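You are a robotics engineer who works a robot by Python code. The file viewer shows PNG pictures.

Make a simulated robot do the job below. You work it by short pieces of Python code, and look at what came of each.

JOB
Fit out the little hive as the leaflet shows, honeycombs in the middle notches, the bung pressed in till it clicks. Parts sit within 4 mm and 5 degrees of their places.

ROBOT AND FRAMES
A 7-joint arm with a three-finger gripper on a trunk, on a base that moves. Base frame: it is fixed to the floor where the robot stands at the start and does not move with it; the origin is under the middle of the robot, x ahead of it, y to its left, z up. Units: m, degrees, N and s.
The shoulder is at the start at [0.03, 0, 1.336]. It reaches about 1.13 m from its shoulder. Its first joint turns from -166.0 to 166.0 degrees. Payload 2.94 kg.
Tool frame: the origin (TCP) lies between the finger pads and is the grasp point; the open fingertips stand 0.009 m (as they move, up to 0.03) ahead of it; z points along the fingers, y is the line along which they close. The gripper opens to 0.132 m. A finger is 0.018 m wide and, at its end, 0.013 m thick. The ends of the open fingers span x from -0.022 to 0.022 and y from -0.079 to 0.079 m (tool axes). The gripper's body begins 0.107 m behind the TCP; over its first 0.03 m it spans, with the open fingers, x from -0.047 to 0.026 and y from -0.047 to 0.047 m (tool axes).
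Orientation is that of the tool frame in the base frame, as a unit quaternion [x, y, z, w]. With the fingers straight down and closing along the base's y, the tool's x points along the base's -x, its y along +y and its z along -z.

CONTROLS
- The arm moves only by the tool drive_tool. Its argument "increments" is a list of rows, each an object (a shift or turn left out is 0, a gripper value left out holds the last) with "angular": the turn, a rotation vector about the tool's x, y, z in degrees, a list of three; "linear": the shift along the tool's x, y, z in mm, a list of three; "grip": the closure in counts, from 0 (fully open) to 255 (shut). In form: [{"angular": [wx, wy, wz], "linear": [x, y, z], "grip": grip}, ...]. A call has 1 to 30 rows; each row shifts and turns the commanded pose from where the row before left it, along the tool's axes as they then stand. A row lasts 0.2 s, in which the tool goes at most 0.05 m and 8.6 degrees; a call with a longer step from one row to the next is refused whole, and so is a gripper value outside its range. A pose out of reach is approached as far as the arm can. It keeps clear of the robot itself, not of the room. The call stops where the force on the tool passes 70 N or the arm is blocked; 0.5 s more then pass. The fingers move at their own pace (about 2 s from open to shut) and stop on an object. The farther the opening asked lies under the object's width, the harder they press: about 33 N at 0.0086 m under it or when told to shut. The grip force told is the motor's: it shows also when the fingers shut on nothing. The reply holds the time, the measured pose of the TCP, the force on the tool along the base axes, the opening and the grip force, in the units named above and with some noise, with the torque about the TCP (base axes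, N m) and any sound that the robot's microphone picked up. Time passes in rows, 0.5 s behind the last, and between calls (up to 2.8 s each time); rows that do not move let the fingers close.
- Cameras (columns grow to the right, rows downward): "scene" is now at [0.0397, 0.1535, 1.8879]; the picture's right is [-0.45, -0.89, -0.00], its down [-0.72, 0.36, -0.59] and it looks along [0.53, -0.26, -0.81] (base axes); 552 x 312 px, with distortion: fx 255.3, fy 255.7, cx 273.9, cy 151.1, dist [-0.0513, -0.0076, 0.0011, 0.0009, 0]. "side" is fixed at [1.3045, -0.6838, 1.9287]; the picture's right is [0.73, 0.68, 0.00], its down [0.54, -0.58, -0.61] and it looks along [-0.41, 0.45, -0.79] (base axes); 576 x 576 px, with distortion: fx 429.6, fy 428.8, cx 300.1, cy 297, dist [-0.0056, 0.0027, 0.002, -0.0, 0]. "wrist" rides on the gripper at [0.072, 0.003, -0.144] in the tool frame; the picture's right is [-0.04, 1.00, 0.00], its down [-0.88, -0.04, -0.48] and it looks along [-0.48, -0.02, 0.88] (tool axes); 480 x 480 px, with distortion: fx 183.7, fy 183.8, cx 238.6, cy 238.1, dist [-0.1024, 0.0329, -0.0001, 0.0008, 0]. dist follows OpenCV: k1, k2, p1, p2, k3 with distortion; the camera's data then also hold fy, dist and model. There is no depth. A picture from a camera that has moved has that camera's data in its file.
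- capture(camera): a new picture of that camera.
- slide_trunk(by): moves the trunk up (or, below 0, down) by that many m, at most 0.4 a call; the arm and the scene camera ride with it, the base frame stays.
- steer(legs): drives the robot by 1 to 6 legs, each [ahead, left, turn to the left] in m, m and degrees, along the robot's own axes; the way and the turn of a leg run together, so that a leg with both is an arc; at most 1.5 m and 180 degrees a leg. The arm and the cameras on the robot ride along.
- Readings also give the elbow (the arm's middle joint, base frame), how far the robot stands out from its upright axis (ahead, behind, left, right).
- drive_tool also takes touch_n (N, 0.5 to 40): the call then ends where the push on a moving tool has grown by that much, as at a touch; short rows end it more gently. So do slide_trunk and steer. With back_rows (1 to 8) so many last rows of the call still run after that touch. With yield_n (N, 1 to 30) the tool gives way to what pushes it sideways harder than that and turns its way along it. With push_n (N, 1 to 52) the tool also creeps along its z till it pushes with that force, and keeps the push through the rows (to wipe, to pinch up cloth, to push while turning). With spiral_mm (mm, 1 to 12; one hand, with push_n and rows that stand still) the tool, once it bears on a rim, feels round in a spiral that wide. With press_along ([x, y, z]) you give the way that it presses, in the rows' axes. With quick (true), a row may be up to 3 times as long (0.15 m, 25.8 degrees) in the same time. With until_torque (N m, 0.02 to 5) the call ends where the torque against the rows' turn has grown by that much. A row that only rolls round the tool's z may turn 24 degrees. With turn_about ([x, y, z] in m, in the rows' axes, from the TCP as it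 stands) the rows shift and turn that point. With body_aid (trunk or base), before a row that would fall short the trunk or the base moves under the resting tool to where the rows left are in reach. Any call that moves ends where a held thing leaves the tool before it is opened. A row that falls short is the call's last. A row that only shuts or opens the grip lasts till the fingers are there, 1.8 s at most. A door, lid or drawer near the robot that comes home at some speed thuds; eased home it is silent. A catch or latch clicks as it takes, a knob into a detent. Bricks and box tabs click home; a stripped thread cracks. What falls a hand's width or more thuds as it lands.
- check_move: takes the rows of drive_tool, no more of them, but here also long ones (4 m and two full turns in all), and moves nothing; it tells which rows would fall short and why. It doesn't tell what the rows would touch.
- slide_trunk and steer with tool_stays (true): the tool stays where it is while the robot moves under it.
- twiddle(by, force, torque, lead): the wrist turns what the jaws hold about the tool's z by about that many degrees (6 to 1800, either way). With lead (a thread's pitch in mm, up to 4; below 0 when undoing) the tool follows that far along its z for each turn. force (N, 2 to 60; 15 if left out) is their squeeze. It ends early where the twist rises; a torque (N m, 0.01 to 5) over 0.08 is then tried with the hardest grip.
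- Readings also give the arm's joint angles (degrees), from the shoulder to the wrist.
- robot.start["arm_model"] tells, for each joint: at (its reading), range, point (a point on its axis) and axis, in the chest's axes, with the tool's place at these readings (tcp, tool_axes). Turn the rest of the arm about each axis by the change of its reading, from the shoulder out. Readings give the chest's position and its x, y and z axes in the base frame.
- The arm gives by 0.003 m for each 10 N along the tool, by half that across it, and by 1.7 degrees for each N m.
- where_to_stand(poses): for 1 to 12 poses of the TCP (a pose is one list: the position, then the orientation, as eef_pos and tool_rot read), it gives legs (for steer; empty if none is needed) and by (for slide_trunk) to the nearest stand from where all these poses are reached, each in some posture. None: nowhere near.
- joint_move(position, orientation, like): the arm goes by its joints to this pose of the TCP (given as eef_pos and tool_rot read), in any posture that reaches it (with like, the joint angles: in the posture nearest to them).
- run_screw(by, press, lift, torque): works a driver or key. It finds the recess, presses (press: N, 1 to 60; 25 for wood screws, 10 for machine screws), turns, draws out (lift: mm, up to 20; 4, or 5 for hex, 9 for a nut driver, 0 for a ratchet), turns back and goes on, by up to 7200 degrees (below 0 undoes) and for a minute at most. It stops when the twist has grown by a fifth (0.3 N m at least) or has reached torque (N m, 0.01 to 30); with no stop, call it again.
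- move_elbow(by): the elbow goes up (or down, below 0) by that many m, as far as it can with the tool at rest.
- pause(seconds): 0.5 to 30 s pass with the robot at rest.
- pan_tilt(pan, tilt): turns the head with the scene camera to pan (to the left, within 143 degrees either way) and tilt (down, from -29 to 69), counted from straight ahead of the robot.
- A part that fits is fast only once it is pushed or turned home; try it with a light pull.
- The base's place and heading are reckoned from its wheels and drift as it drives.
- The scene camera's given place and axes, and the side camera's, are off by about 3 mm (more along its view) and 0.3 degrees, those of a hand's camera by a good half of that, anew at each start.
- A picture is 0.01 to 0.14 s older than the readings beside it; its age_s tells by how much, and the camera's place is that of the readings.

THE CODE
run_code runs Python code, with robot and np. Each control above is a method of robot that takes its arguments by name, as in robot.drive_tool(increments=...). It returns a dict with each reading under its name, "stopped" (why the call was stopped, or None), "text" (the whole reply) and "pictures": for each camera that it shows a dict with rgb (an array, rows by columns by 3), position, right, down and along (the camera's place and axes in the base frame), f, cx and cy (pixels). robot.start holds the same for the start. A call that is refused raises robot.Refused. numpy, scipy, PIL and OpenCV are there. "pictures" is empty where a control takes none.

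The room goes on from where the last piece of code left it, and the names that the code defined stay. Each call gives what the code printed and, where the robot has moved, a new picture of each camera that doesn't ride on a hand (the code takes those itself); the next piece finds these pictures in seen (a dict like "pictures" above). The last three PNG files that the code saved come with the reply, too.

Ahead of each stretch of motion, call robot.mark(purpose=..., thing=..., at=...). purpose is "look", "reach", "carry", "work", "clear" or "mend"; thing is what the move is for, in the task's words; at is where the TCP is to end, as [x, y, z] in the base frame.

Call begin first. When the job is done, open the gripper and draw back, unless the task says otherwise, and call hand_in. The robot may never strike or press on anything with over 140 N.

Request:
begin()

```text
The code runs in /workdir/runs/start0.
clock: 0.0
eef_pos: [0.258, -0.4275, 1.2317]
tool_rot: [0.0, 1.0, 0.0, 0.0]
force: [-0.3, 0.9, -0.4]
torque: [0.0, 0.02, -0.02]
grip_width: 0.1318
finger_force: 0.0
joint angles: [62.0, 2.6, 22.8, 106.1, 0.0, 48.5, -62.0]
elbow: [0.0961, -0.1271, 1.7436]
trunk travel left (down, up): [-0.4, 0.14]
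robot x, y, heading: [-0.0033, 0.0045, 0.1]
stands out: [0.319, 0.27, 0.27, 0.515]
chest position: [0.004, -0.0023, 1.335]
chest axes: [[1.0, 0.0, -0.0021], [0.0, 1.0, 0.0019], [0.0021, -0.0019, 1.0]]
head pan, tilt: [-26.5, 53.6]
at 0 s; pictures: scene, side
```

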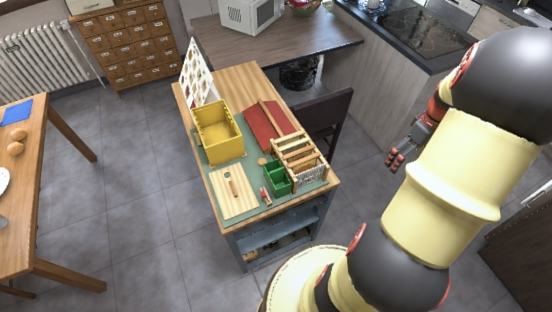

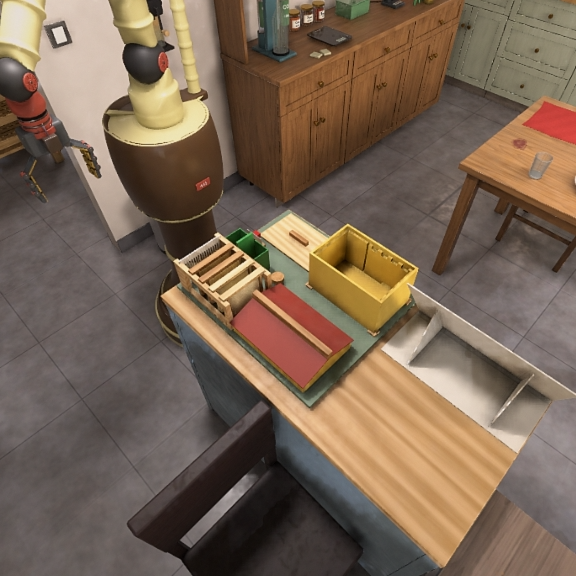

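```python
import cv2, json
from PIL import Image
print(robot.start.keys())
for k,v in robot.start.items():
    if k not in('pictures',): print(k, v)
for n,p in robot.start['pictures'].items():
    print(n,{k:v for k,v in p.items() if k!='rgb'})
def up(rgb,box,s,name):
    x0,y0,x1,y1=box
    im=cv2.resize(rgb[y0:y1,x0:x1],None,fx=s,fy=s,interpolation=cv2.INTER_CUBIC)
    Image.fromarray(im).save(name)
P0=robot.start['pictures']
up(P0['scene']['rgb'],(160,25,360,245),5,'a.png')
up(P0['side']['rgb'],(150,190,450,420),4,'b.png')
```

```text
dict_keys(['stopped', 'text', 'clock', 'eef_pos', 'tool_rot', 'force', 'torque', 'grip_width', 'finger_force', 'joint angles', 'elbow', 'trunk travel left (down, up)', 'robot x, y, heading', 'stands out', 'chest position', 'chest axes', 'head pan, tilt', 'pictures', 'arm_model'])
stopped None
text clock: 0.0
eef_pos: [0.258, -0.4275, 1.2317]
tool_rot: [0.0, 1.0, 0.0, 0.0]
force: [-0.3, 0.9, -0.4]
torque: [0.0, 0.02, -0.02]
grip_width: 0.1318
finger_force: 0.0
joint angles: [62.0, 2.6, 22.8, 106.1, 0.0, 48.5, -62.0]
elbow: [0.0961, -0.1271, 1.7436]
trunk travel left (down, up): [-0.4, 0.14]
robot x, y, heading: [-0.0033, 0.0045, 0.1]
stands out: [0.319, 0.27, 0.27, 0.515]
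chest position: [0.004, -0.0023, 1.335]
chest axes: [[1.0, 0.0, -0.0021], [0.0, 1.0, 0.0019], [0.0021, -0.0019, 1.0]]
head pan, tilt: [-26.5, 53.6]
clock 0.0
eef_pos [0.258, -0.4275, 1.2317]
tool_rot [0.0, 1.0, 0.0, 0.0]
force [-0.3, 0.9, -0.4]
torque [0.0, 0.02, -0.02]
grip_width 0.1318
finger_force 0.0
joint angles [62.0, 2.6, 22.8, 106.1, 0.0, 48.5, -62.0]
elbow [0.0961, -0.1271, 1.7436]
trunk travel left (down, up) [-0.4, 0.14]
robot x, y, heading [-0.0033, 0.0045, 0.1]
stands out [0.319, 0.27, 0.27, 0.515]
chest position [0.004, -0.0023, 1.335]
chest axes [[1.0, 0.0, -0.0021], [0.0, 1.0, 0.0019], [0.0021, -0.0019, 1.0]]
head pan, tilt [-26.5, 53.6]
arm_model {'at': [62.0, 2.58, 22.78, 106.08, 0.03, 48.47, -62.03], 'range': [[-164.0, 164.0], [-84.0, 118.0], [-26.0, 95.0], [2.0, 147.0], [-164.0, 164.0], [-115.0, 115.0], [-172.0, 172.0]], 'point': [[0.0276, 0.0022, -0.1769], [0.0273, 0.0026, 0.0011], [0.0315, -0.0059, 0.2245], [0.0937, -0.1233, 0.4091], [0.1533, -0.2351, 0.3532], [0.2524, -0.4212, 0.1679], [0.2526, -0.4214, 0.0979]], 'axis': [[0.0021, -0.0019, -1.0], [0.883, 0.4694, 0.0009], [0.883, 0.4694, 0.0009], [0.883, 0.4694, 0.0009], [0.3532, -0.6631, -0.6599], [0.8831, 0.4691, 0.0013], [0.0031, -0.003, -1.0]], 'slides': [False, False, False, False, False, False, False], 'tcp': [0.2532, -0.422, -0.1001], 'tool_axes': [[-1.0, -0.0001, -0.0031], [-0.0001, 1.0, -0.003], [0.0031, -0.003, -1.0]]}
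scene {'position': array([0.0397, 0.1535, 1.8879]), 'right': array([-4.465e-01, -8.948e-01, -8.000e-04]), 'down': array([-0.7215,  0.3605, -0.5912]), 'along': array([ 0.5293, -0.2634, -0.8065]), 'f': 255.3, 'cx': 273.9, 'cy': 151.1, 'fy': 255.7, 'dist': array([-0.0513, -0.0076,  0.0011,  0.0009,  0.    ]), 'model': 'radial', 'age_s': 0.072}
wrist {'position': array([ 0.1866, -0.4233,  1.3761]), 'right': array([0.0433, 0.9991, 0.0012]), 'down': array([ 0.8793, -0.0387,  0.4747]), 'along': array([ 0.4742, -0.0195, -0.8802]), 'f': 183.7, 'cx': 238.6, 'cy': 238.1, 'fy': 183.8, 'dist': array([-1.024e-01,  3.290e-02, -1.000e-04,  8.000e-04,  0.000e+00]), 'model': 'radial', 'age_s': 0.07}
side {'position': array([ 1.3045, -0.6838,  1.9287]), 'right': array([0.733 , 0.6802, 0.    ]), 'down': array([ 0.5397, -0.5816, -0.6087]), 'along': array([-0.4141,  0.4462, -0.7934]), 'f': 429.6, 'cx': 300.1, 'cy': 297.0, 'fy': 428.8, 'dist': array([-0.0056,  0.0027,  0.002 , -0.    ,  0.    ]), 'model': 'radial', 'age_s': 0.075}
at 0 s; pictures: a.png, b.png
```

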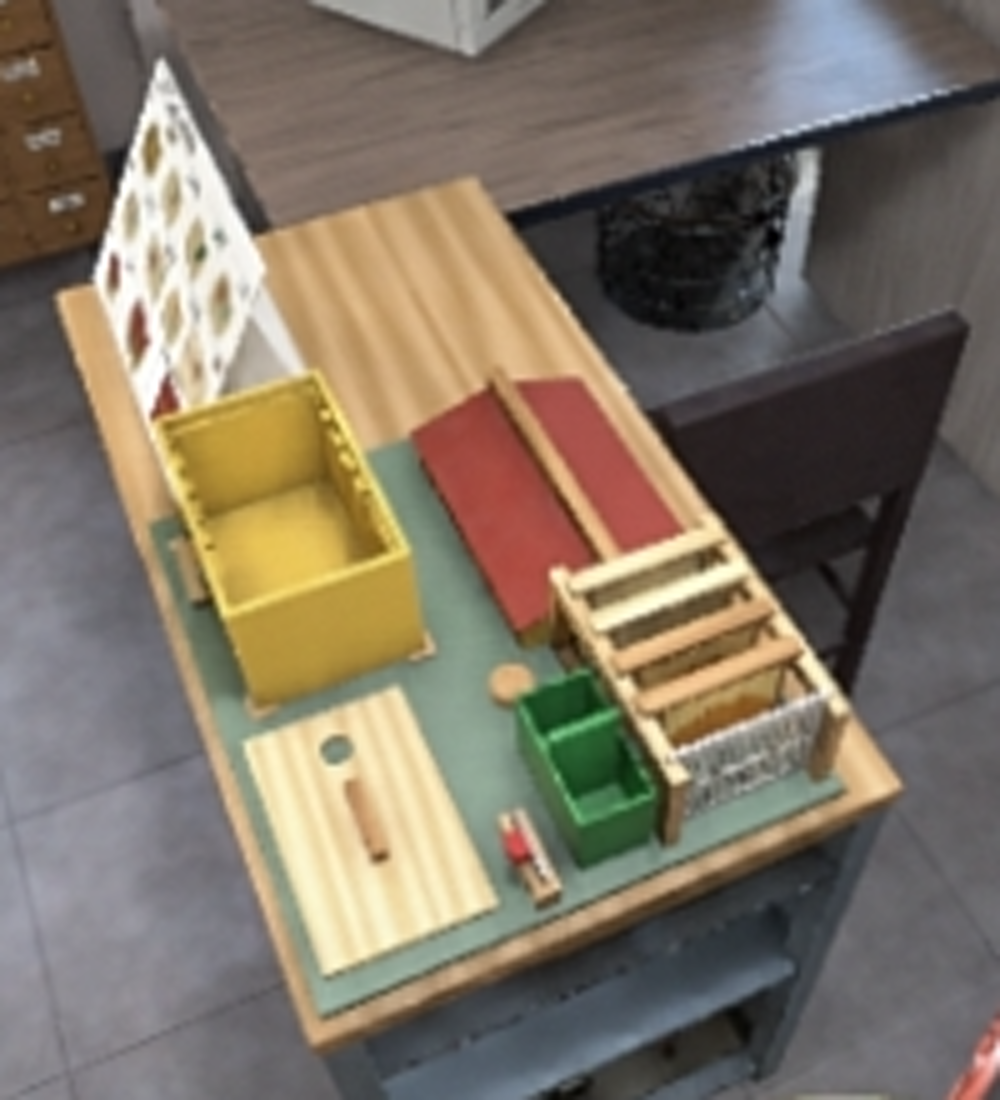

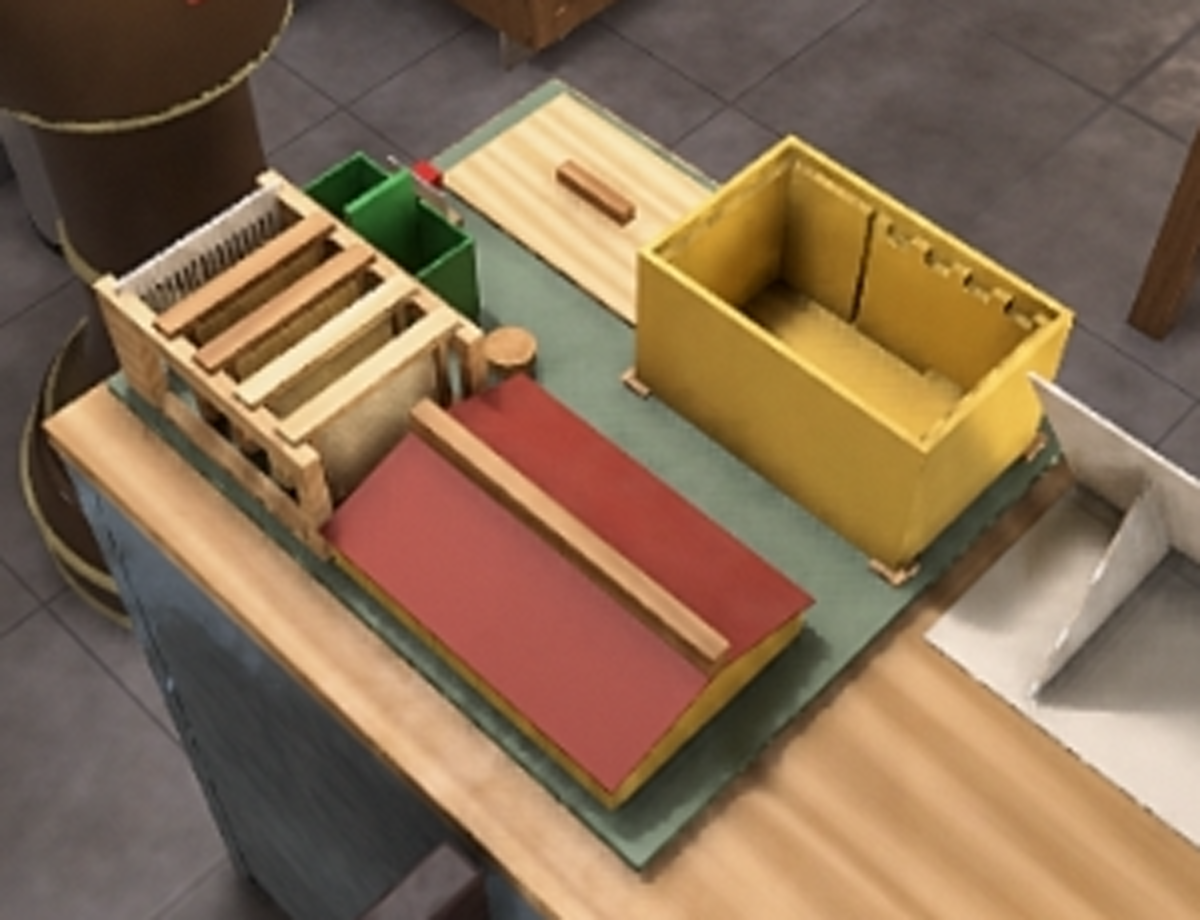

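```python
from scipy.spatial.transform import Rotation as Rot
def Kd(p):
    return np.array([[p['f'],0,p['cx']],[0,p.get('fy',p['f']),p['cy']],[0,0,1.]]), np.array(p['dist'],float)
def Rc(p):
    R=np.array([p['right'],p['down'],p['along']],float)
    u,s,vt=np.linalg.svd(R); return u@vt
def ray(p,uv):
    K,d=Kd(p)
    x=cv2.undistortPointsIter(np.array(uv,float).reshape(-1,1,2),K,d,None,None,(cv2.TERM_CRITERIA_COUNT|cv2.TERM_CRITERIA_EPS,100,1e-9)).reshape(-1,2)
    v=np.c_[x,np.ones(len(x))]@Rc(p)
    v/=np.linalg.norm(v,axis=1)[:,None]
    return v[0] if np.ndim(uv)==1 else v
def proj(p,X):
    X=np.array(X,float); one=X.ndim==1
    Y=(X.reshape(-1,3)-p['position'])@Rc(p).T
    K,d=Kd(p)
    x=Y[:,0]/Y[:,2];y=Y[:,1]/Y[:,2];r2=x*x+y*y
    c=1+d[0]*r2+d[1]*r2**2+d[4]*r2**3
    xd=x*c+2*d[2]*x*y+d[3]*(r2+2*x*x); yd=y*c+d[2]*(r2+2*y*y)+2*d[3]*x*y
    o=np.c_[K[0,0]*xd+K[0,2],K[1,1]*yd+K[1,2]]
    return o[0] if one else o
def onz(p,uv,z):
    v=ray(p,uv);o=np.array(p['position'])
    if v.ndim==1: return o+v*(z-o[2])/v[2]
    return o+v*((z-o[2])/v[:,2])[:,None]
def tri(*obs):
    A=np.zeros((3,3));b=np.zeros(3)
    for p,uv in obs:
        v=ray(p,uv);M=np.eye(3)-np.outer(v,v);A+=M;b+=M@p['position']
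    X=np.linalg.solve(A,b)
    return X,[float(np.round(np.linalg.norm(proj(p,X)-uv),2)) for p,uv in obs]
def U(box,s,x,y): return np.array([box[0]+(x+.5)/s-.5,box[1]+(y+.5)/s-.5])
np.set_printoptions(precision=4,suppress=True,linewidth=160)
sc,sd=P0['scene'],P0['side']
A=lambda x,y:U((160,25),5,x,y); B=lambda x,y:U((150,190),4,x,y)
for n,a,b in [('hive near-left',A(228,615),B(792,138)),('hive near-right',A(410,552),B(640,252)),('hive far-right',A(318,372),B(925,450)),('hive far-left',A(155,422),B(1073,315)),
  ('table corner',A(902,790),B(45,425)),('mat corner',A(322,1015),B(557,80)),('bung',A(512,681),B(510,345)),('red',A(516,843),B(428,170)),('roof corner',A(412,433),B(815,602)),('roof corner2',A(582,379),B(615,793)),
  ('leaflet top',A(263,272),B(1030,373))]:
    print(n,*tri((sc,a),(sd,b)))
for uv in [(46,93),(30,272),(105,290),(97,160)]: print(uv,onz(sc,uv,0.75),onz(sc,uv,0))
up(sc['rgb'],(170,30,225,115),12,'a.png')
Image.fromarray(P0['wrist']['rgb']).save('b.png')
```

```text
hive near-left [0.7503 0.1252 1.0288] [0.08, 0.11]
hive near-right [ 0.7452 -0.0401  1.028 ] [0.13, 0.2]
hive far-right [ 1.0011 -0.0456  1.0281] [0.03, 0.06]
hive far-left [1.0064 0.1189 1.0286] [0.12, 0.21]
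table corner [ 0.4197 -0.3758  0.8563] [0.04, 0.06]
mat corner [0.4506 0.1755 0.8772] [0.07, 0.07]
bung [ 0.6602 -0.0942  0.9032] [0.16, 0.23]
red [ 0.4941 -0.0215  0.9316] [0.13, 0.17]
roof corner [ 0.9867 -0.1274  0.9202] [0.15, 0.29]
roof corner2 [ 0.9815 -0.3263  0.9194] [0.36, 0.78]
leaflet top [ 1.046  -0.0235  1.1258] [0.19, 0.37]
(46, 93) [1.9772 1.0096 0.75  ] [3.2542 1.5738 0.    ]
(30, 272) [0.6797 1.0319 0.75  ] [1.1016 1.6109 0.    ]
(105, 290) [0.4672 0.7144 0.75  ] [0.749 1.084 0.   ]
(97, 160) [1.1721 0.6883 0.75  ] [ 1.9184  1.0407 -0.    ]
at 0 s; pictures: a.png, b.png
```

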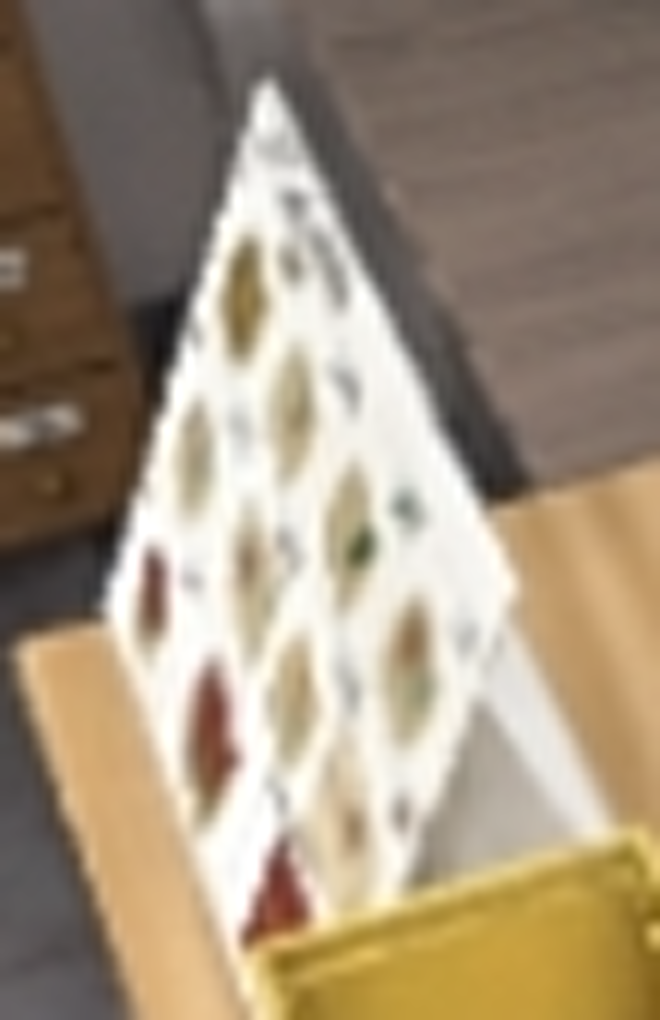

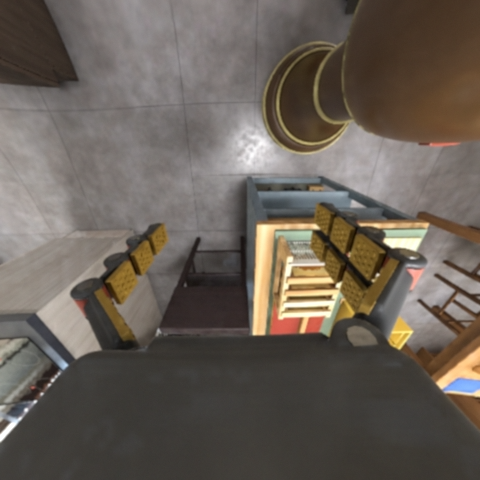

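```python
def topview(p,z,xr,yr,res,grid=None,interp=cv2.INTER_CUBIC,rgb=None):
    # picture: up = +x, left = +y
    xs=np.arange(xr[1],xr[0],-res);ys=np.arange(yr[1],yr[0],-res)
    X,Y=np.meshgrid(xs,ys,indexing='ij')
    Pn=np.c_[X.ravel(),Y.ravel(),np.full(X.size,z)]
    uv=proj(p,Pn)
    Yc=(Pn-p['position'])@Rc(p).T
    bad=(Yc[:,2]<=0.01)|(np.hypot(Yc[:,0],Yc[:,1])/np.maximum(Yc[:,2],1e-6)>2.2)
    uv[bad]=-100
    uv=uv.reshape(X.shape+(2,)).astype(np.float32)
    im=cv2.remap(p['rgb'] if rgb is None else rgb,uv[...,0],uv[...,1],interp)
    im=np.ascontiguousarray(im)
    if grid:
        for x in np.arange(np.ceil(xr[0]/grid)*grid,xr[1],grid):
            r=int(round((xr[1]-x)/res));cv2.line(im,(0,r),(im.shape[1],r),(0,255,255),1);cv2.putText(im,'%.2f'%x,(2,r-2),0,0.4,(255,0,255),1)
        for y in np.arange(np.ceil(yr[0]/grid)*grid,yr[1],grid):
            c=int(round((yr[1]-y)/res));cv2.line(im,(c,0),(c,im.shape[0]),(0,255,255),1);cv2.putText(im,'%.2f'%y,(c+2,12),0,0.4,(255,0,255),1)
    return im
def save(im,n): Image.fromarray(im).save(n)
save(topview(sd,0,(-1,2.2),(-1,2),0.004,0.5),'a.png')
save(topview(sc,0,(-1,2.2),(-1,2),0.004,0.5),'b.png')
for uv in [(283,203),(440,105),(437,272),(556,270),(490,236)]: print(uv,onz(sd,uv,0))
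print(onz(sd,(460,163),0.75),onz(sd,(545,97),0.75))
print(onz(sc,A(318,1048),0.872),onz(sc,A(56,292),0.872),onz(sc,A(475,178),0.872),onz(sc,A(902,790),0.872))
print(onz(sc,A(162,60),1.126),onz(sc,A(92,280),0.875))
```

```text
(283, 203) [-0.3378  0.9146  0.    ]
(440, 105) [-0.2447  2.7686  0.    ]
(437, 272) [0.7652 1.0907 0.    ]
(556, 270) [1.2763 1.5892 0.    ]
(490, 236) [0.8495 1.5837 0.    ]
[0.6982 1.0428 0.75  ] [0.7291 1.8902 0.75  ]
[0.4284 0.1878 0.872 ] [1.4659 0.1627 0.872 ] [ 1.4443 -0.4007  0.872 ] [ 0.414  -0.3676  0.872 ]
[ 1.4671 -0.0387  1.126 ] [1.4638 0.1165 0.875 ]
at 0 s; pictures: a.png, b.png
```

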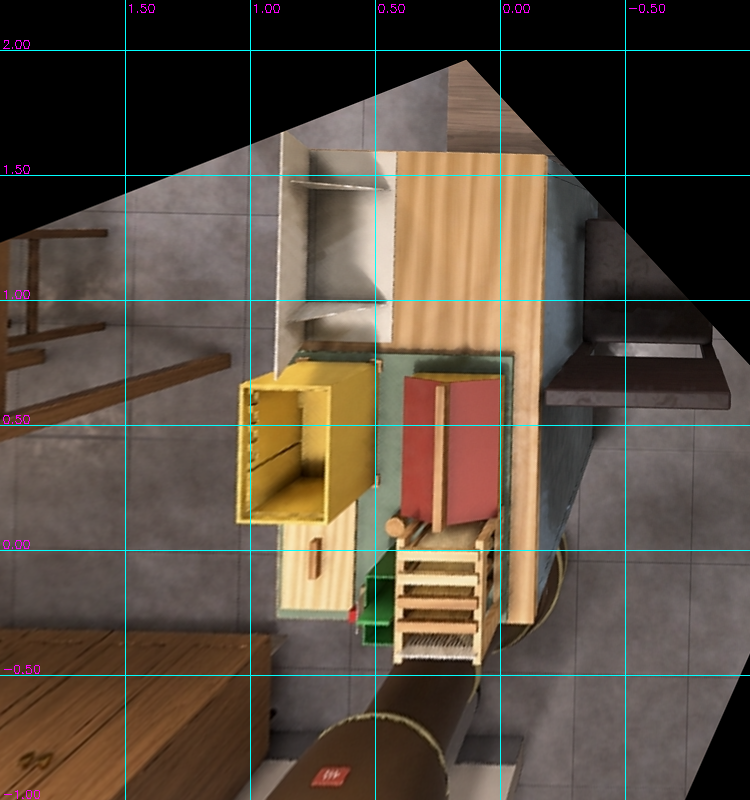

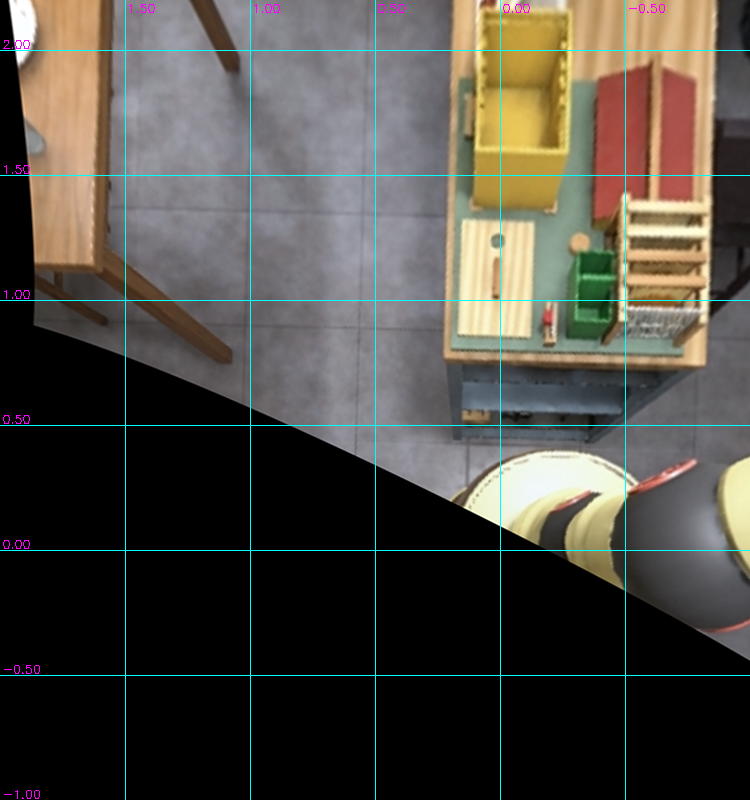

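```python
def leg_to(cur,tgt):
    th=np.radians(tgt[2]-cur[2]); h=np.radians(cur[2])+th/2
    d=np.array(tgt[:2])-np.array(cur[:2])
    c,s=np.cos(-h),np.sin(-h)
    v=np.array([c*d[0]-s*d[1],s*d[0]+c*d[1]])/np.sinc(th/2/np.pi)
    return [float(v[0]),float(v[1]),float(tgt[2]-cur[2])]
robot.mark(purpose='reach',thing='hive (stand before its front and the leaflet)',at=[0.37,0.29,1.23])
l=leg_to([0,0,0],[0.2,0.53,-40]);print(l)
r=robot.steer(legs=[l]);print(r['text'])
```

```text
[0.006805207663322964, 0.5781099572727862, -40.0]
clock: 3.6
eef_pos: [0.1276, 0.0486, 1.2311]
tool_rot: [0.343, 0.939, 0.002, 0.0]
force: [0.9, 0.3, -0.2]
torque: [0.05, -0.04, 0.01]
grip_width: 0.1318
finger_force: 0.1
joint angles: [62.0, 2.8, 22.8, 105.9, 0.0, 48.6, -62.1]
elbow: [0.1993, 0.3813, 1.7429]
trunk travel left (down, up): [-0.4, 0.14]
robot x, y, heading: [0.2093, 0.5443, -39.9]
stands out: [0.319, 0.272, 0.27, 0.518]
chest position: [0.2052, 0.5383, 1.3353]
chest axes: [[0.7642, -0.645, -0.0019], [0.645, 0.7642, 0.0031], [-0.0006, -0.0035, 1.0]]
head pan, tilt: [-26.5, 53.6]
at 4 s; pictures: scene, side
```

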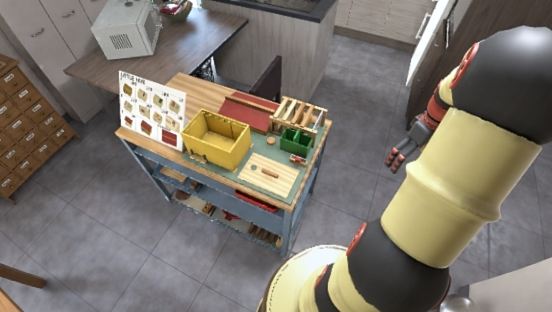

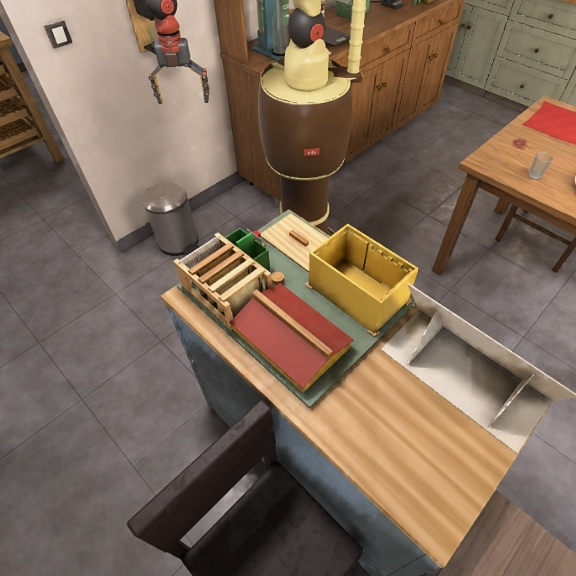

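```python
S1=seen['scene']
print({k:v for k,v in S1.items() if k!='rgb'})
def multi(cam,n=8):
    ps=[robot.capture(camera=cam)['pictures'][cam] for i in range(n)]
    p=dict(ps[0]);p['rgb']=np.mean([q['rgb'].astype(np.float32) for q in ps],0).round().astype(np.uint8)
    for k in('position','right','down','along'):p[k]=np.mean([q[k] for q in ps],0)
    return p
S1=multi('scene',6)
up(S1['rgb'],(110,60,340,230),5,'a.png')
up(S1['rgb'],(112,66,192,156),12,'b.png')
print(robot.capture(camera='side')['clock'])
```

```text
{'position': array([0.3346, 0.6335, 1.8881]), 'right': array([-0.9184, -0.3958, -0.0019]), 'down': array([-0.3182,  0.7413, -0.5909]), 'along': array([ 0.2353, -0.5421, -0.8067]), 'f': 255.3, 'cx': 273.9, 'cy': 151.1, 'fy': 255.7, 'dist': array([-0.0513, -0.0076,  0.0011,  0.0009,  0.    ]), 'model': 'radial', 'age_s': 0.095}
Traceback (most recent call last):
  File "code5", line 12, in <module>
    print(robot.capture(camera='side')['clock'])
          ~~~~~~~~~~~~~~~~~~~~~~~~~~~~^^^^^^^^^
KeyError: 'clock'
at 4 s; pictures: a.png, b.png
```

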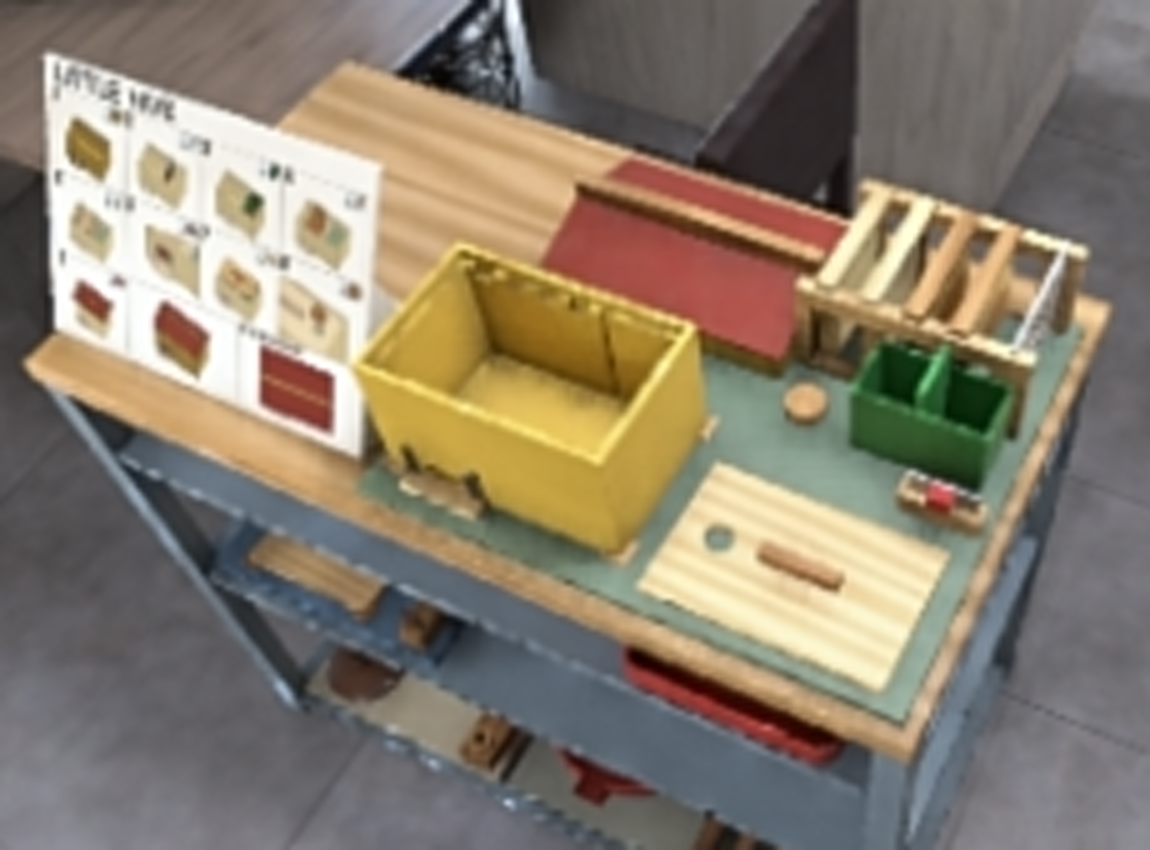

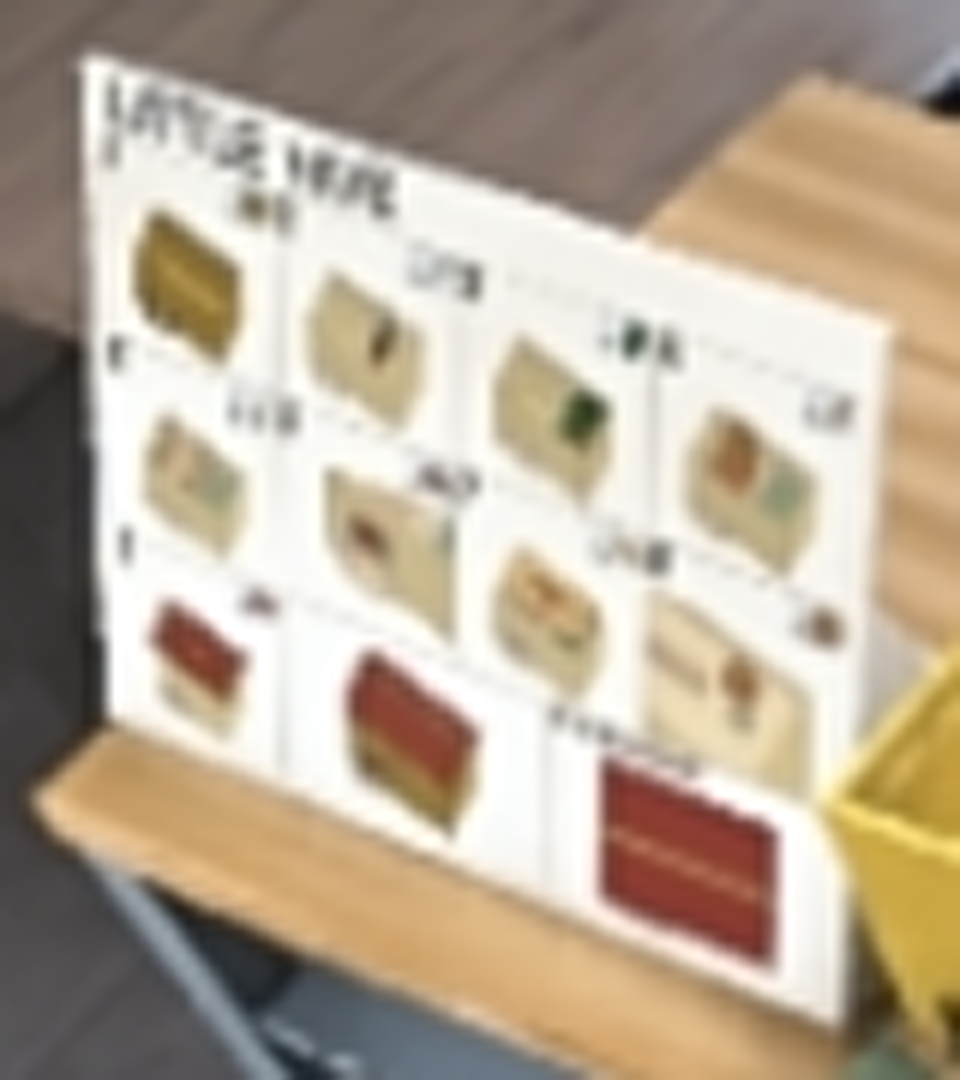

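```python
l=leg_to(r['robot x, y, heading'],[0.80,0.53,-91.4]);print(l)
r=robot.steer(legs=[l]);print(r['text'])
r=robot.pan_tilt(pan=-8,tilt=60);print(r['text'])
```

```text
[0.2654244649541748, 0.5506065522564366, -51.50000000000001]
clock: 7.2
eef_pos: [0.3611, 0.2747, 1.2305]
tool_rot: [0.715, 0.699, 0.002, 0.001]
force: [-1.2, -0.8, 0.0]
torque: [0.0, -0.02, -0.02]
grip_width: 0.1318
finger_force: 0.0
joint angles: [62.2, 2.8, 22.8, 105.9, 0.0, 48.6, -62.2]
elbow: [0.6671, 0.4273, 1.7417]
trunk travel left (down, up): [-0.4, 0.14]
robot x, y, heading: [0.7954, 0.522, -91.4]
stands out: [0.318, 0.3, 0.27, 0.518]
chest position: [0.7922, 0.5208, 1.3339]
chest axes: [[-0.0226, -0.9997, -0.0017], [0.9997, -0.0226, 0.0028], [-0.0029, -0.0017, 1.0]]
head pan, tilt: [-26.5, 53.6]
clock: 8.4
eef_pos: [0.3626, 0.2745, 1.2302]
tool_rot: [0.715, 0.699, 0.002, 0.0]
force: [-0.1, -0.2, 0.4]
torque: [0.0, 0.02, -0.01]
grip_width: 0.1318
finger_force: 0.2
joint angles: [62.1, 2.7, 22.8, 106.0, 0.0, 48.5, -62.1]
elbow: [0.6668, 0.4263, 1.7438]
trunk travel left (down, up): [-0.4, 0.14]
robot x, y, heading: [0.7952, 0.5221, -91.4]
stands out: [0.319, 0.3, 0.27, 0.516]
chest position: [0.7918, 0.52, 1.3356]
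chest axes: [[-0.0223, -0.9997, -0.0021], [0.9997, -0.0223, 0.002], [-0.002, -0.002, 1.0]]
head pan, tilt: [-8.1, 59.9]
at 8 s; pictures: scene, side
```

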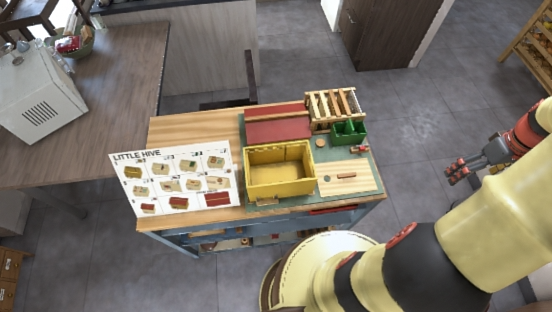

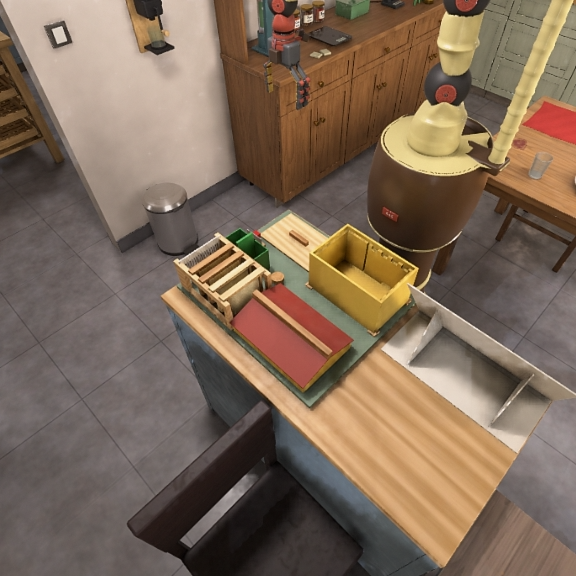

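```python
S2=multi('scene',10); D2=multi('side',10)
print({k:v for k,v in S2.items() if k!='rgb'})
up(S2['rgb'],(105,135,245,222),9,'a.png')
up(S2['rgb'],(232,80,392,215),8,'b.png')
up(D2['rgb'],(165,205,325,335),8,'c.png')
```

```text
{'position': array([0.9717, 0.4787, 1.8802]), 'right': array([-0.9867,  0.1623, -0.0016]), 'down': array([ 0.1415,  0.855 , -0.499 ]), 'along': array([-0.0796, -0.4926, -0.8666]), 'f': 255.3, 'cx': 273.9, 'cy': 151.1, 'fy': 255.7, 'dist': array([-0.0513, -0.0076,  0.0011,  0.0009,  0.    ]), 'model': 'radial', 'age_s': 0.099}
at 8 s; pictures: a.png, b.png, c.png
```

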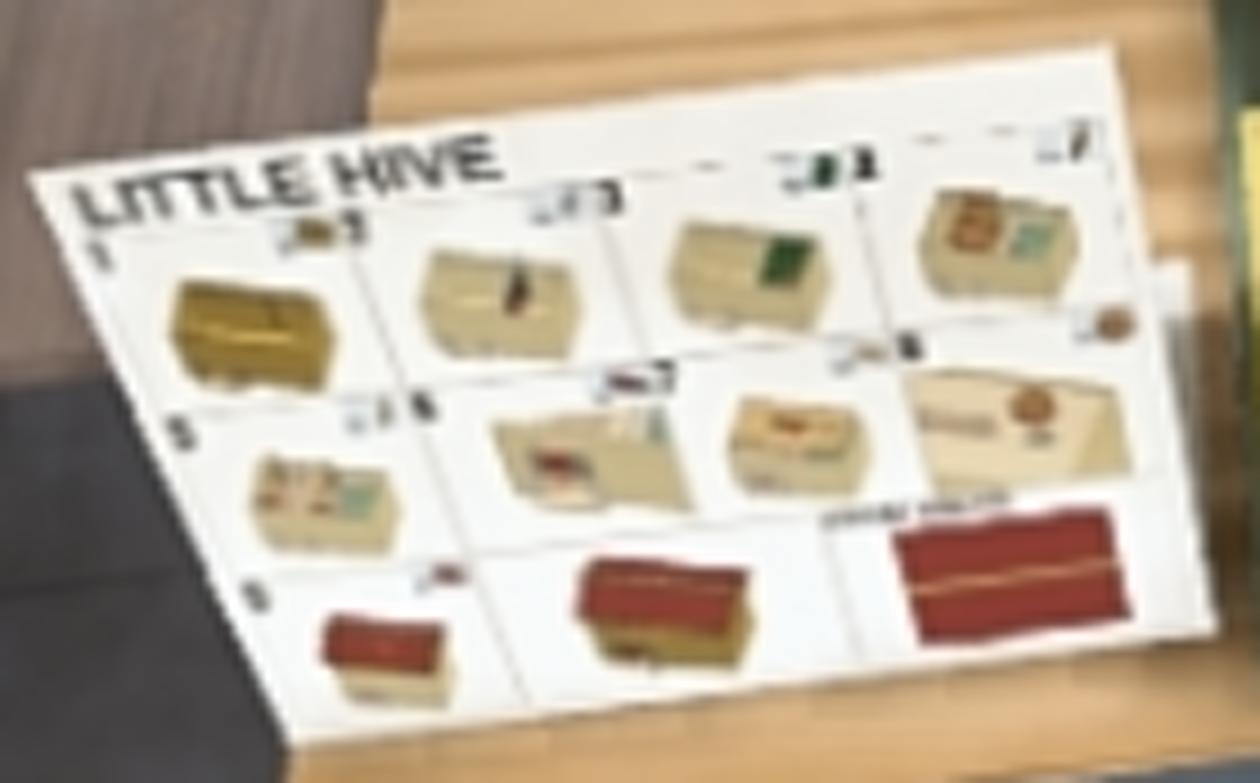

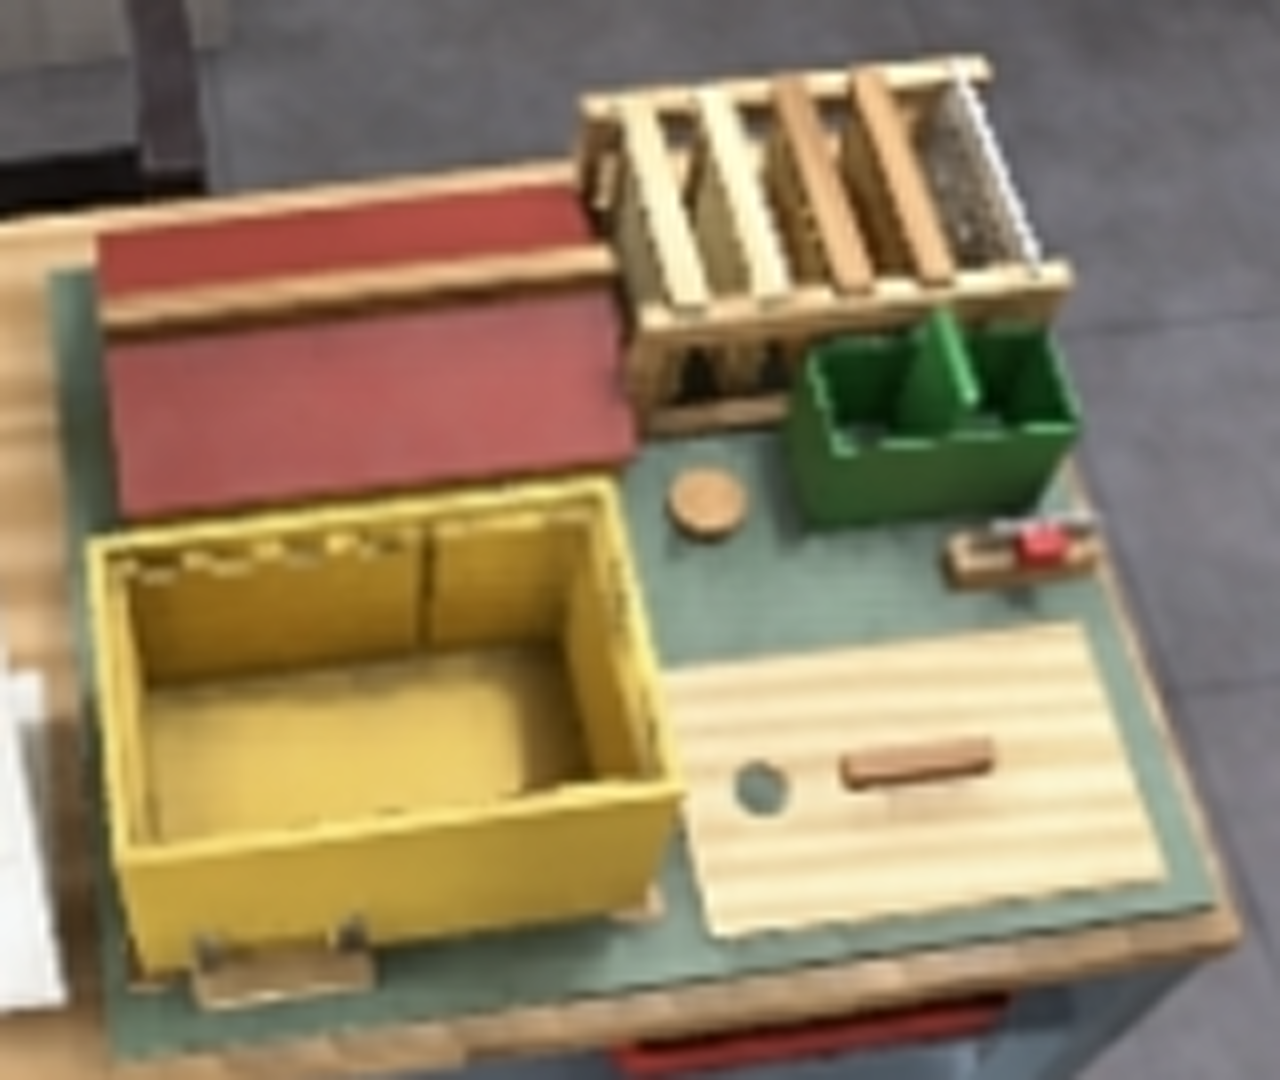

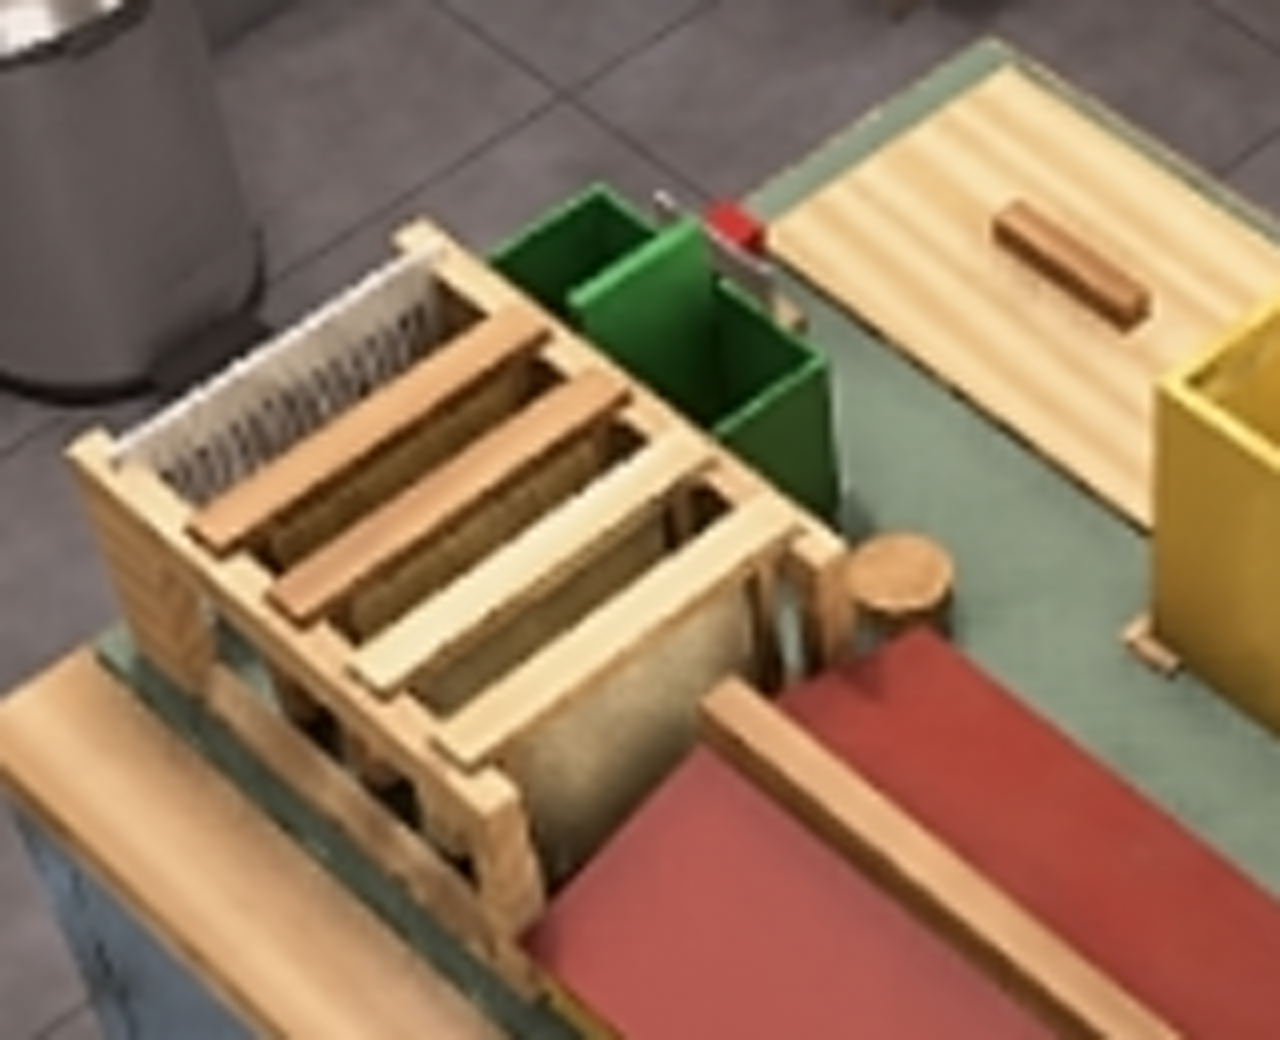

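```python
from scipy.spatial.transform import Slerp
from scipy.optimize import least_squares
C=lambda x,y:U((232,80),8,x,y); L=lambda x,y:U((105,135),9,x,y)
for n,a,z in [('hive fr',C(678,793),1.028),('hive br',C(612,478),1.028),('hive bl',C(88,542),1.028),('hive fl',C(122,860),1.028),('bung',C(708,497),0.903)]:
    print(n,onz(S2,a,z))
print('leaflet',onz(S2,L(28,172),1.126),onz(S2,L(1112,45),1.126),onz(S2,L(1217,630),0.876),onz(S2,L(292,748),0.876))
PSI=np.radians(-1.4)
def Rtool(yaw=0,tilt=0,roll=0):
    # yaw 0: tool x toward the robot (+y), closing along table x; tilt>0: fingers lean away from tool +x
    R0=np.array([[0,1,0],[1,0,0],[0,0,-1.]]).T
    return Rot.from_euler('z',PSI+np.radians(yaw)).as_matrix()@R0@Rot.from_euler('y',-np.radians(tilt)).as_matrix()@Rot.from_euler('x',np.radians(roll)).as_matrix()
def pose_of(r): return np.array(r['eef_pos'],float),Rot.from_quat(r['tool_rot']).as_matrix()
W0=P0['wrist']; p0,R0_=pose_of(robot.start)
camT=R0_.T@(W0['position']-p0); camR=Rc(W0)@R0_
print(camT,camR)
def wcam(p,R):
    q={k:W0[k] for k in('f','fy','cx','cy','dist')}
    q['position']=p+R@camT; M=camR@R.T; q['right'],q['down'],q['along']=M
    return q
def mkrows(start,wps,vmax=0.04,wmax=7.0,grip=None,blend=0.05,ease=True,nmin=1):
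    # smooth path through waypoints [(p,R)], corners rounded; returns rows and poses
    ps=[np.array(start[0],float)]+[np.array(w[0],float) for w in wps]
    Rs=Rot.from_matrix([start[1]]+[w[1] for w in wps])
    seg=[max(np.linalg.norm(ps[i+1]-ps[i])/vmax,np.degrees((Rs[i].inv()*Rs[i+1]).magnitude())/wmax,1e-3) for i in range(len(ps)-1)]
    T=np.r_[0,np.cumsum(seg)]; sl=Slerp(T,Rs); ps=np.array(ps)
    def pos(t):
        for i in range(1,len(ps)-1):
            bl=blend[i-1] if np.ndim(blend) else blend
            l0=np.linalg.norm(ps[i]-ps[i-1]);l1=np.linalg.norm(ps[i+1]-ps[i])
            if min(l0,l1)<1e-6 or bl<=0: continue
            f0=min(bl/l0,0.5);f1=min(bl/l1,0.5)
            ta=T[i]-f0*seg[i-1];tb=T[i]+f1*seg[i]
            if ta<t<tb:
                u=(t-ta)/(tb-ta);a=ps[i]+(ps[i-1]-ps[i])*f0;b=ps[i]+(ps[i+1]-ps[i])*f1
                return (1-u)**2*a+2*u*(1-u)*ps[i]+u*u*b
        return np.array([np.interp(t,T,ps[:,k]) for k in range(3)])
    n=max(int(np.ceil(T[-1]))+(2 if ease and T[-1]>1.5 else 0),nmin)
    w=np.ones(n)
    if ease and n>=4: w[0]=w[-1]=0.3;w[1]=w[-2]=0.75
    ts=np.cumsum(w)/w.sum()*T[-1]
    rows=[];poses=[];p,R=ps[0],start[1]
    for k,t in enumerate(ts):
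        t=min(t,T[-1]);p2=pos(t);R2=sl(t).as_matrix()
        row={'linear':[float(v) for v in R.T@(p2-p)*1000],'angular':[float(v) for v in np.degrees(Rot.from_matrix(R.T@R2).as_rotvec())]}
        rows.append(row);poses.append((p2,R2));p,R=p2,R2
    if grip is not None:
        g,k0=grip if isinstance(grip,tuple) else (grip,0)
        rows[min(k0,len(rows)-1)]['grip']=int(g)
    return rows,poses
leaf=np.array([onz(S2,L(28,172),1.126),onz(S2,L(1112,45),1.126),onz(S2,L(1217,630),0.876),onz(S2,L(292,748),0.876)])
def leafpt(u,v): return (leaf[0]*(1-u)+leaf[1]*u)*(1-v)+(leaf[3]*(1-u)+leaf[2]*u)*v
nrm=np.cross(leaf[1]-leaf[0],leaf[0]-leaf[3]);nrm/=np.linalg.norm(nrm);print(nrm)
ims=[]
for tilt,d,v in [(58,0.21,0.36),(50,0.21,0.25),(58,0.19,0.33)]:
    R=Rtool(0,tilt);cp=leafpt(0.5,v)+nrm*d;p=cp-R@camT;q=wcam(p,R)
    im=W0['rgb'].copy()
    for vv in (0,0.12,0.41,0.69,1):
        cv2.polylines(im,[proj(q,[leafpt(u,vv) for u in np.linspace(0,1,20)]).astype(np.int32)],False,(0,255,255),1)
    for uu in (0,.25,.5,.75,1):
        cv2.polylines(im,[proj(q,[leafpt(uu,u) for u in np.linspace(0,1,20)]).astype(np.int32)],False,(0,255,255),1)
    ims.append(im);print(p,(p+R[:,2]*0.01-leaf[0])@nrm)
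save(np.hstack(ims),'a.png')
```

```text
hive fr [0.7602 0.1332 1.028 ]
hive br [ 0.7512 -0.0367  1.028 ]
hive bl [ 1.0109 -0.0424  1.028 ]
hive fl [1.0128 0.1244 1.028 ]
bung [ 0.6682 -0.0911  0.903 ]
leaflet [ 1.4756 -0.0349  1.126 ] [ 1.0534 -0.0223  1.126 ] [1.0569 0.1321 0.876 ] [1.4732 0.1219 0.876 ]
[ 0.0714  0.0042 -0.1444] [[-0.0433  0.9991 -0.0012]
 [-0.8793 -0.0387 -0.4746]
 [-0.4742 -0.0195  0.8802]]
[0.0253 0.847  0.531 ]
[1.2619 0.0451 1.1315] 0.0553376376492755
[1.2619 0.0318 1.1369] 0.04697774533291043
[1.2614 0.0235 1.1284] 0.03536594766306329
at 8 s; pictures: a.png
```

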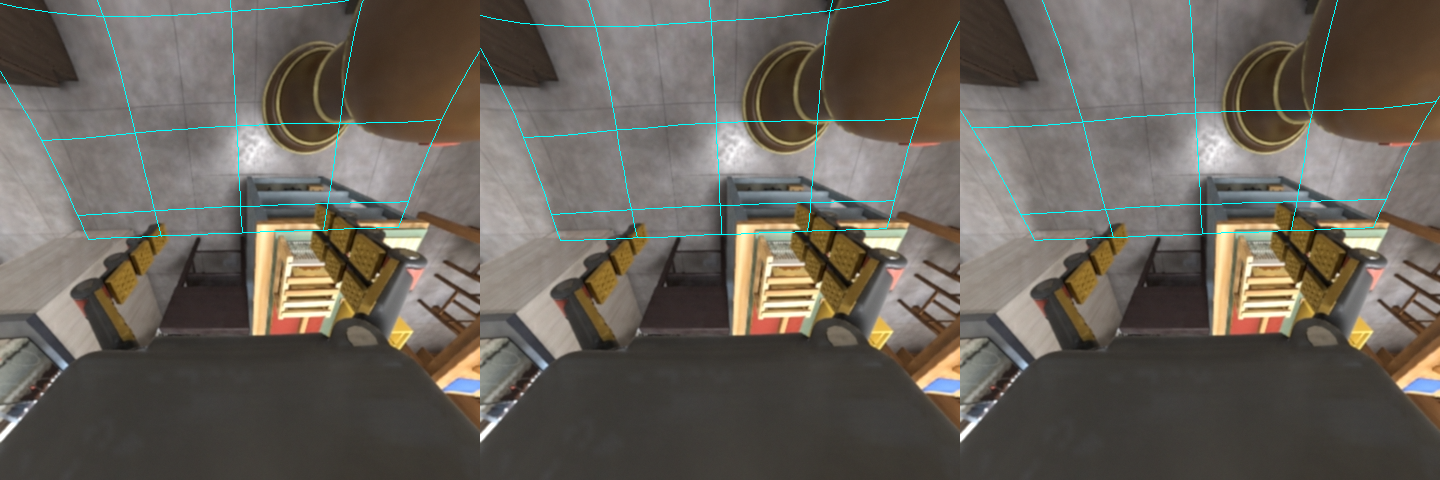

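```python
cur=pose_of(r)
R1=Rtool(0,22);p1=np.array([0.885,0.075,1.135])
R2=Rtool(0,48);p2=leafpt(0.5,0.24)+nrm*0.215-R2@camT;print(p2)
rows1,poses=mkrows(cur,[([0.62,0.10,1.18],Rtool(0,10)),(p1,R1)],blend=0.15)
rows2,_=mkrows((p1,R1),[(p2,R2)])
print(len(rows1),len(rows2))
c=robot.check_move(increments=rows1);print(c['text'])
c=robot.check_move(increments=(rows1+rows2)[:30]);print(c['text'],c.keys())
```

```text
[1.2621 0.0359 1.1366]
17 12
every row is in reach
every row is in reach dict_keys(['stopped', 'text', 'every row is in reach', 'pictures'])
at 8 s; pictures: scene, side
```

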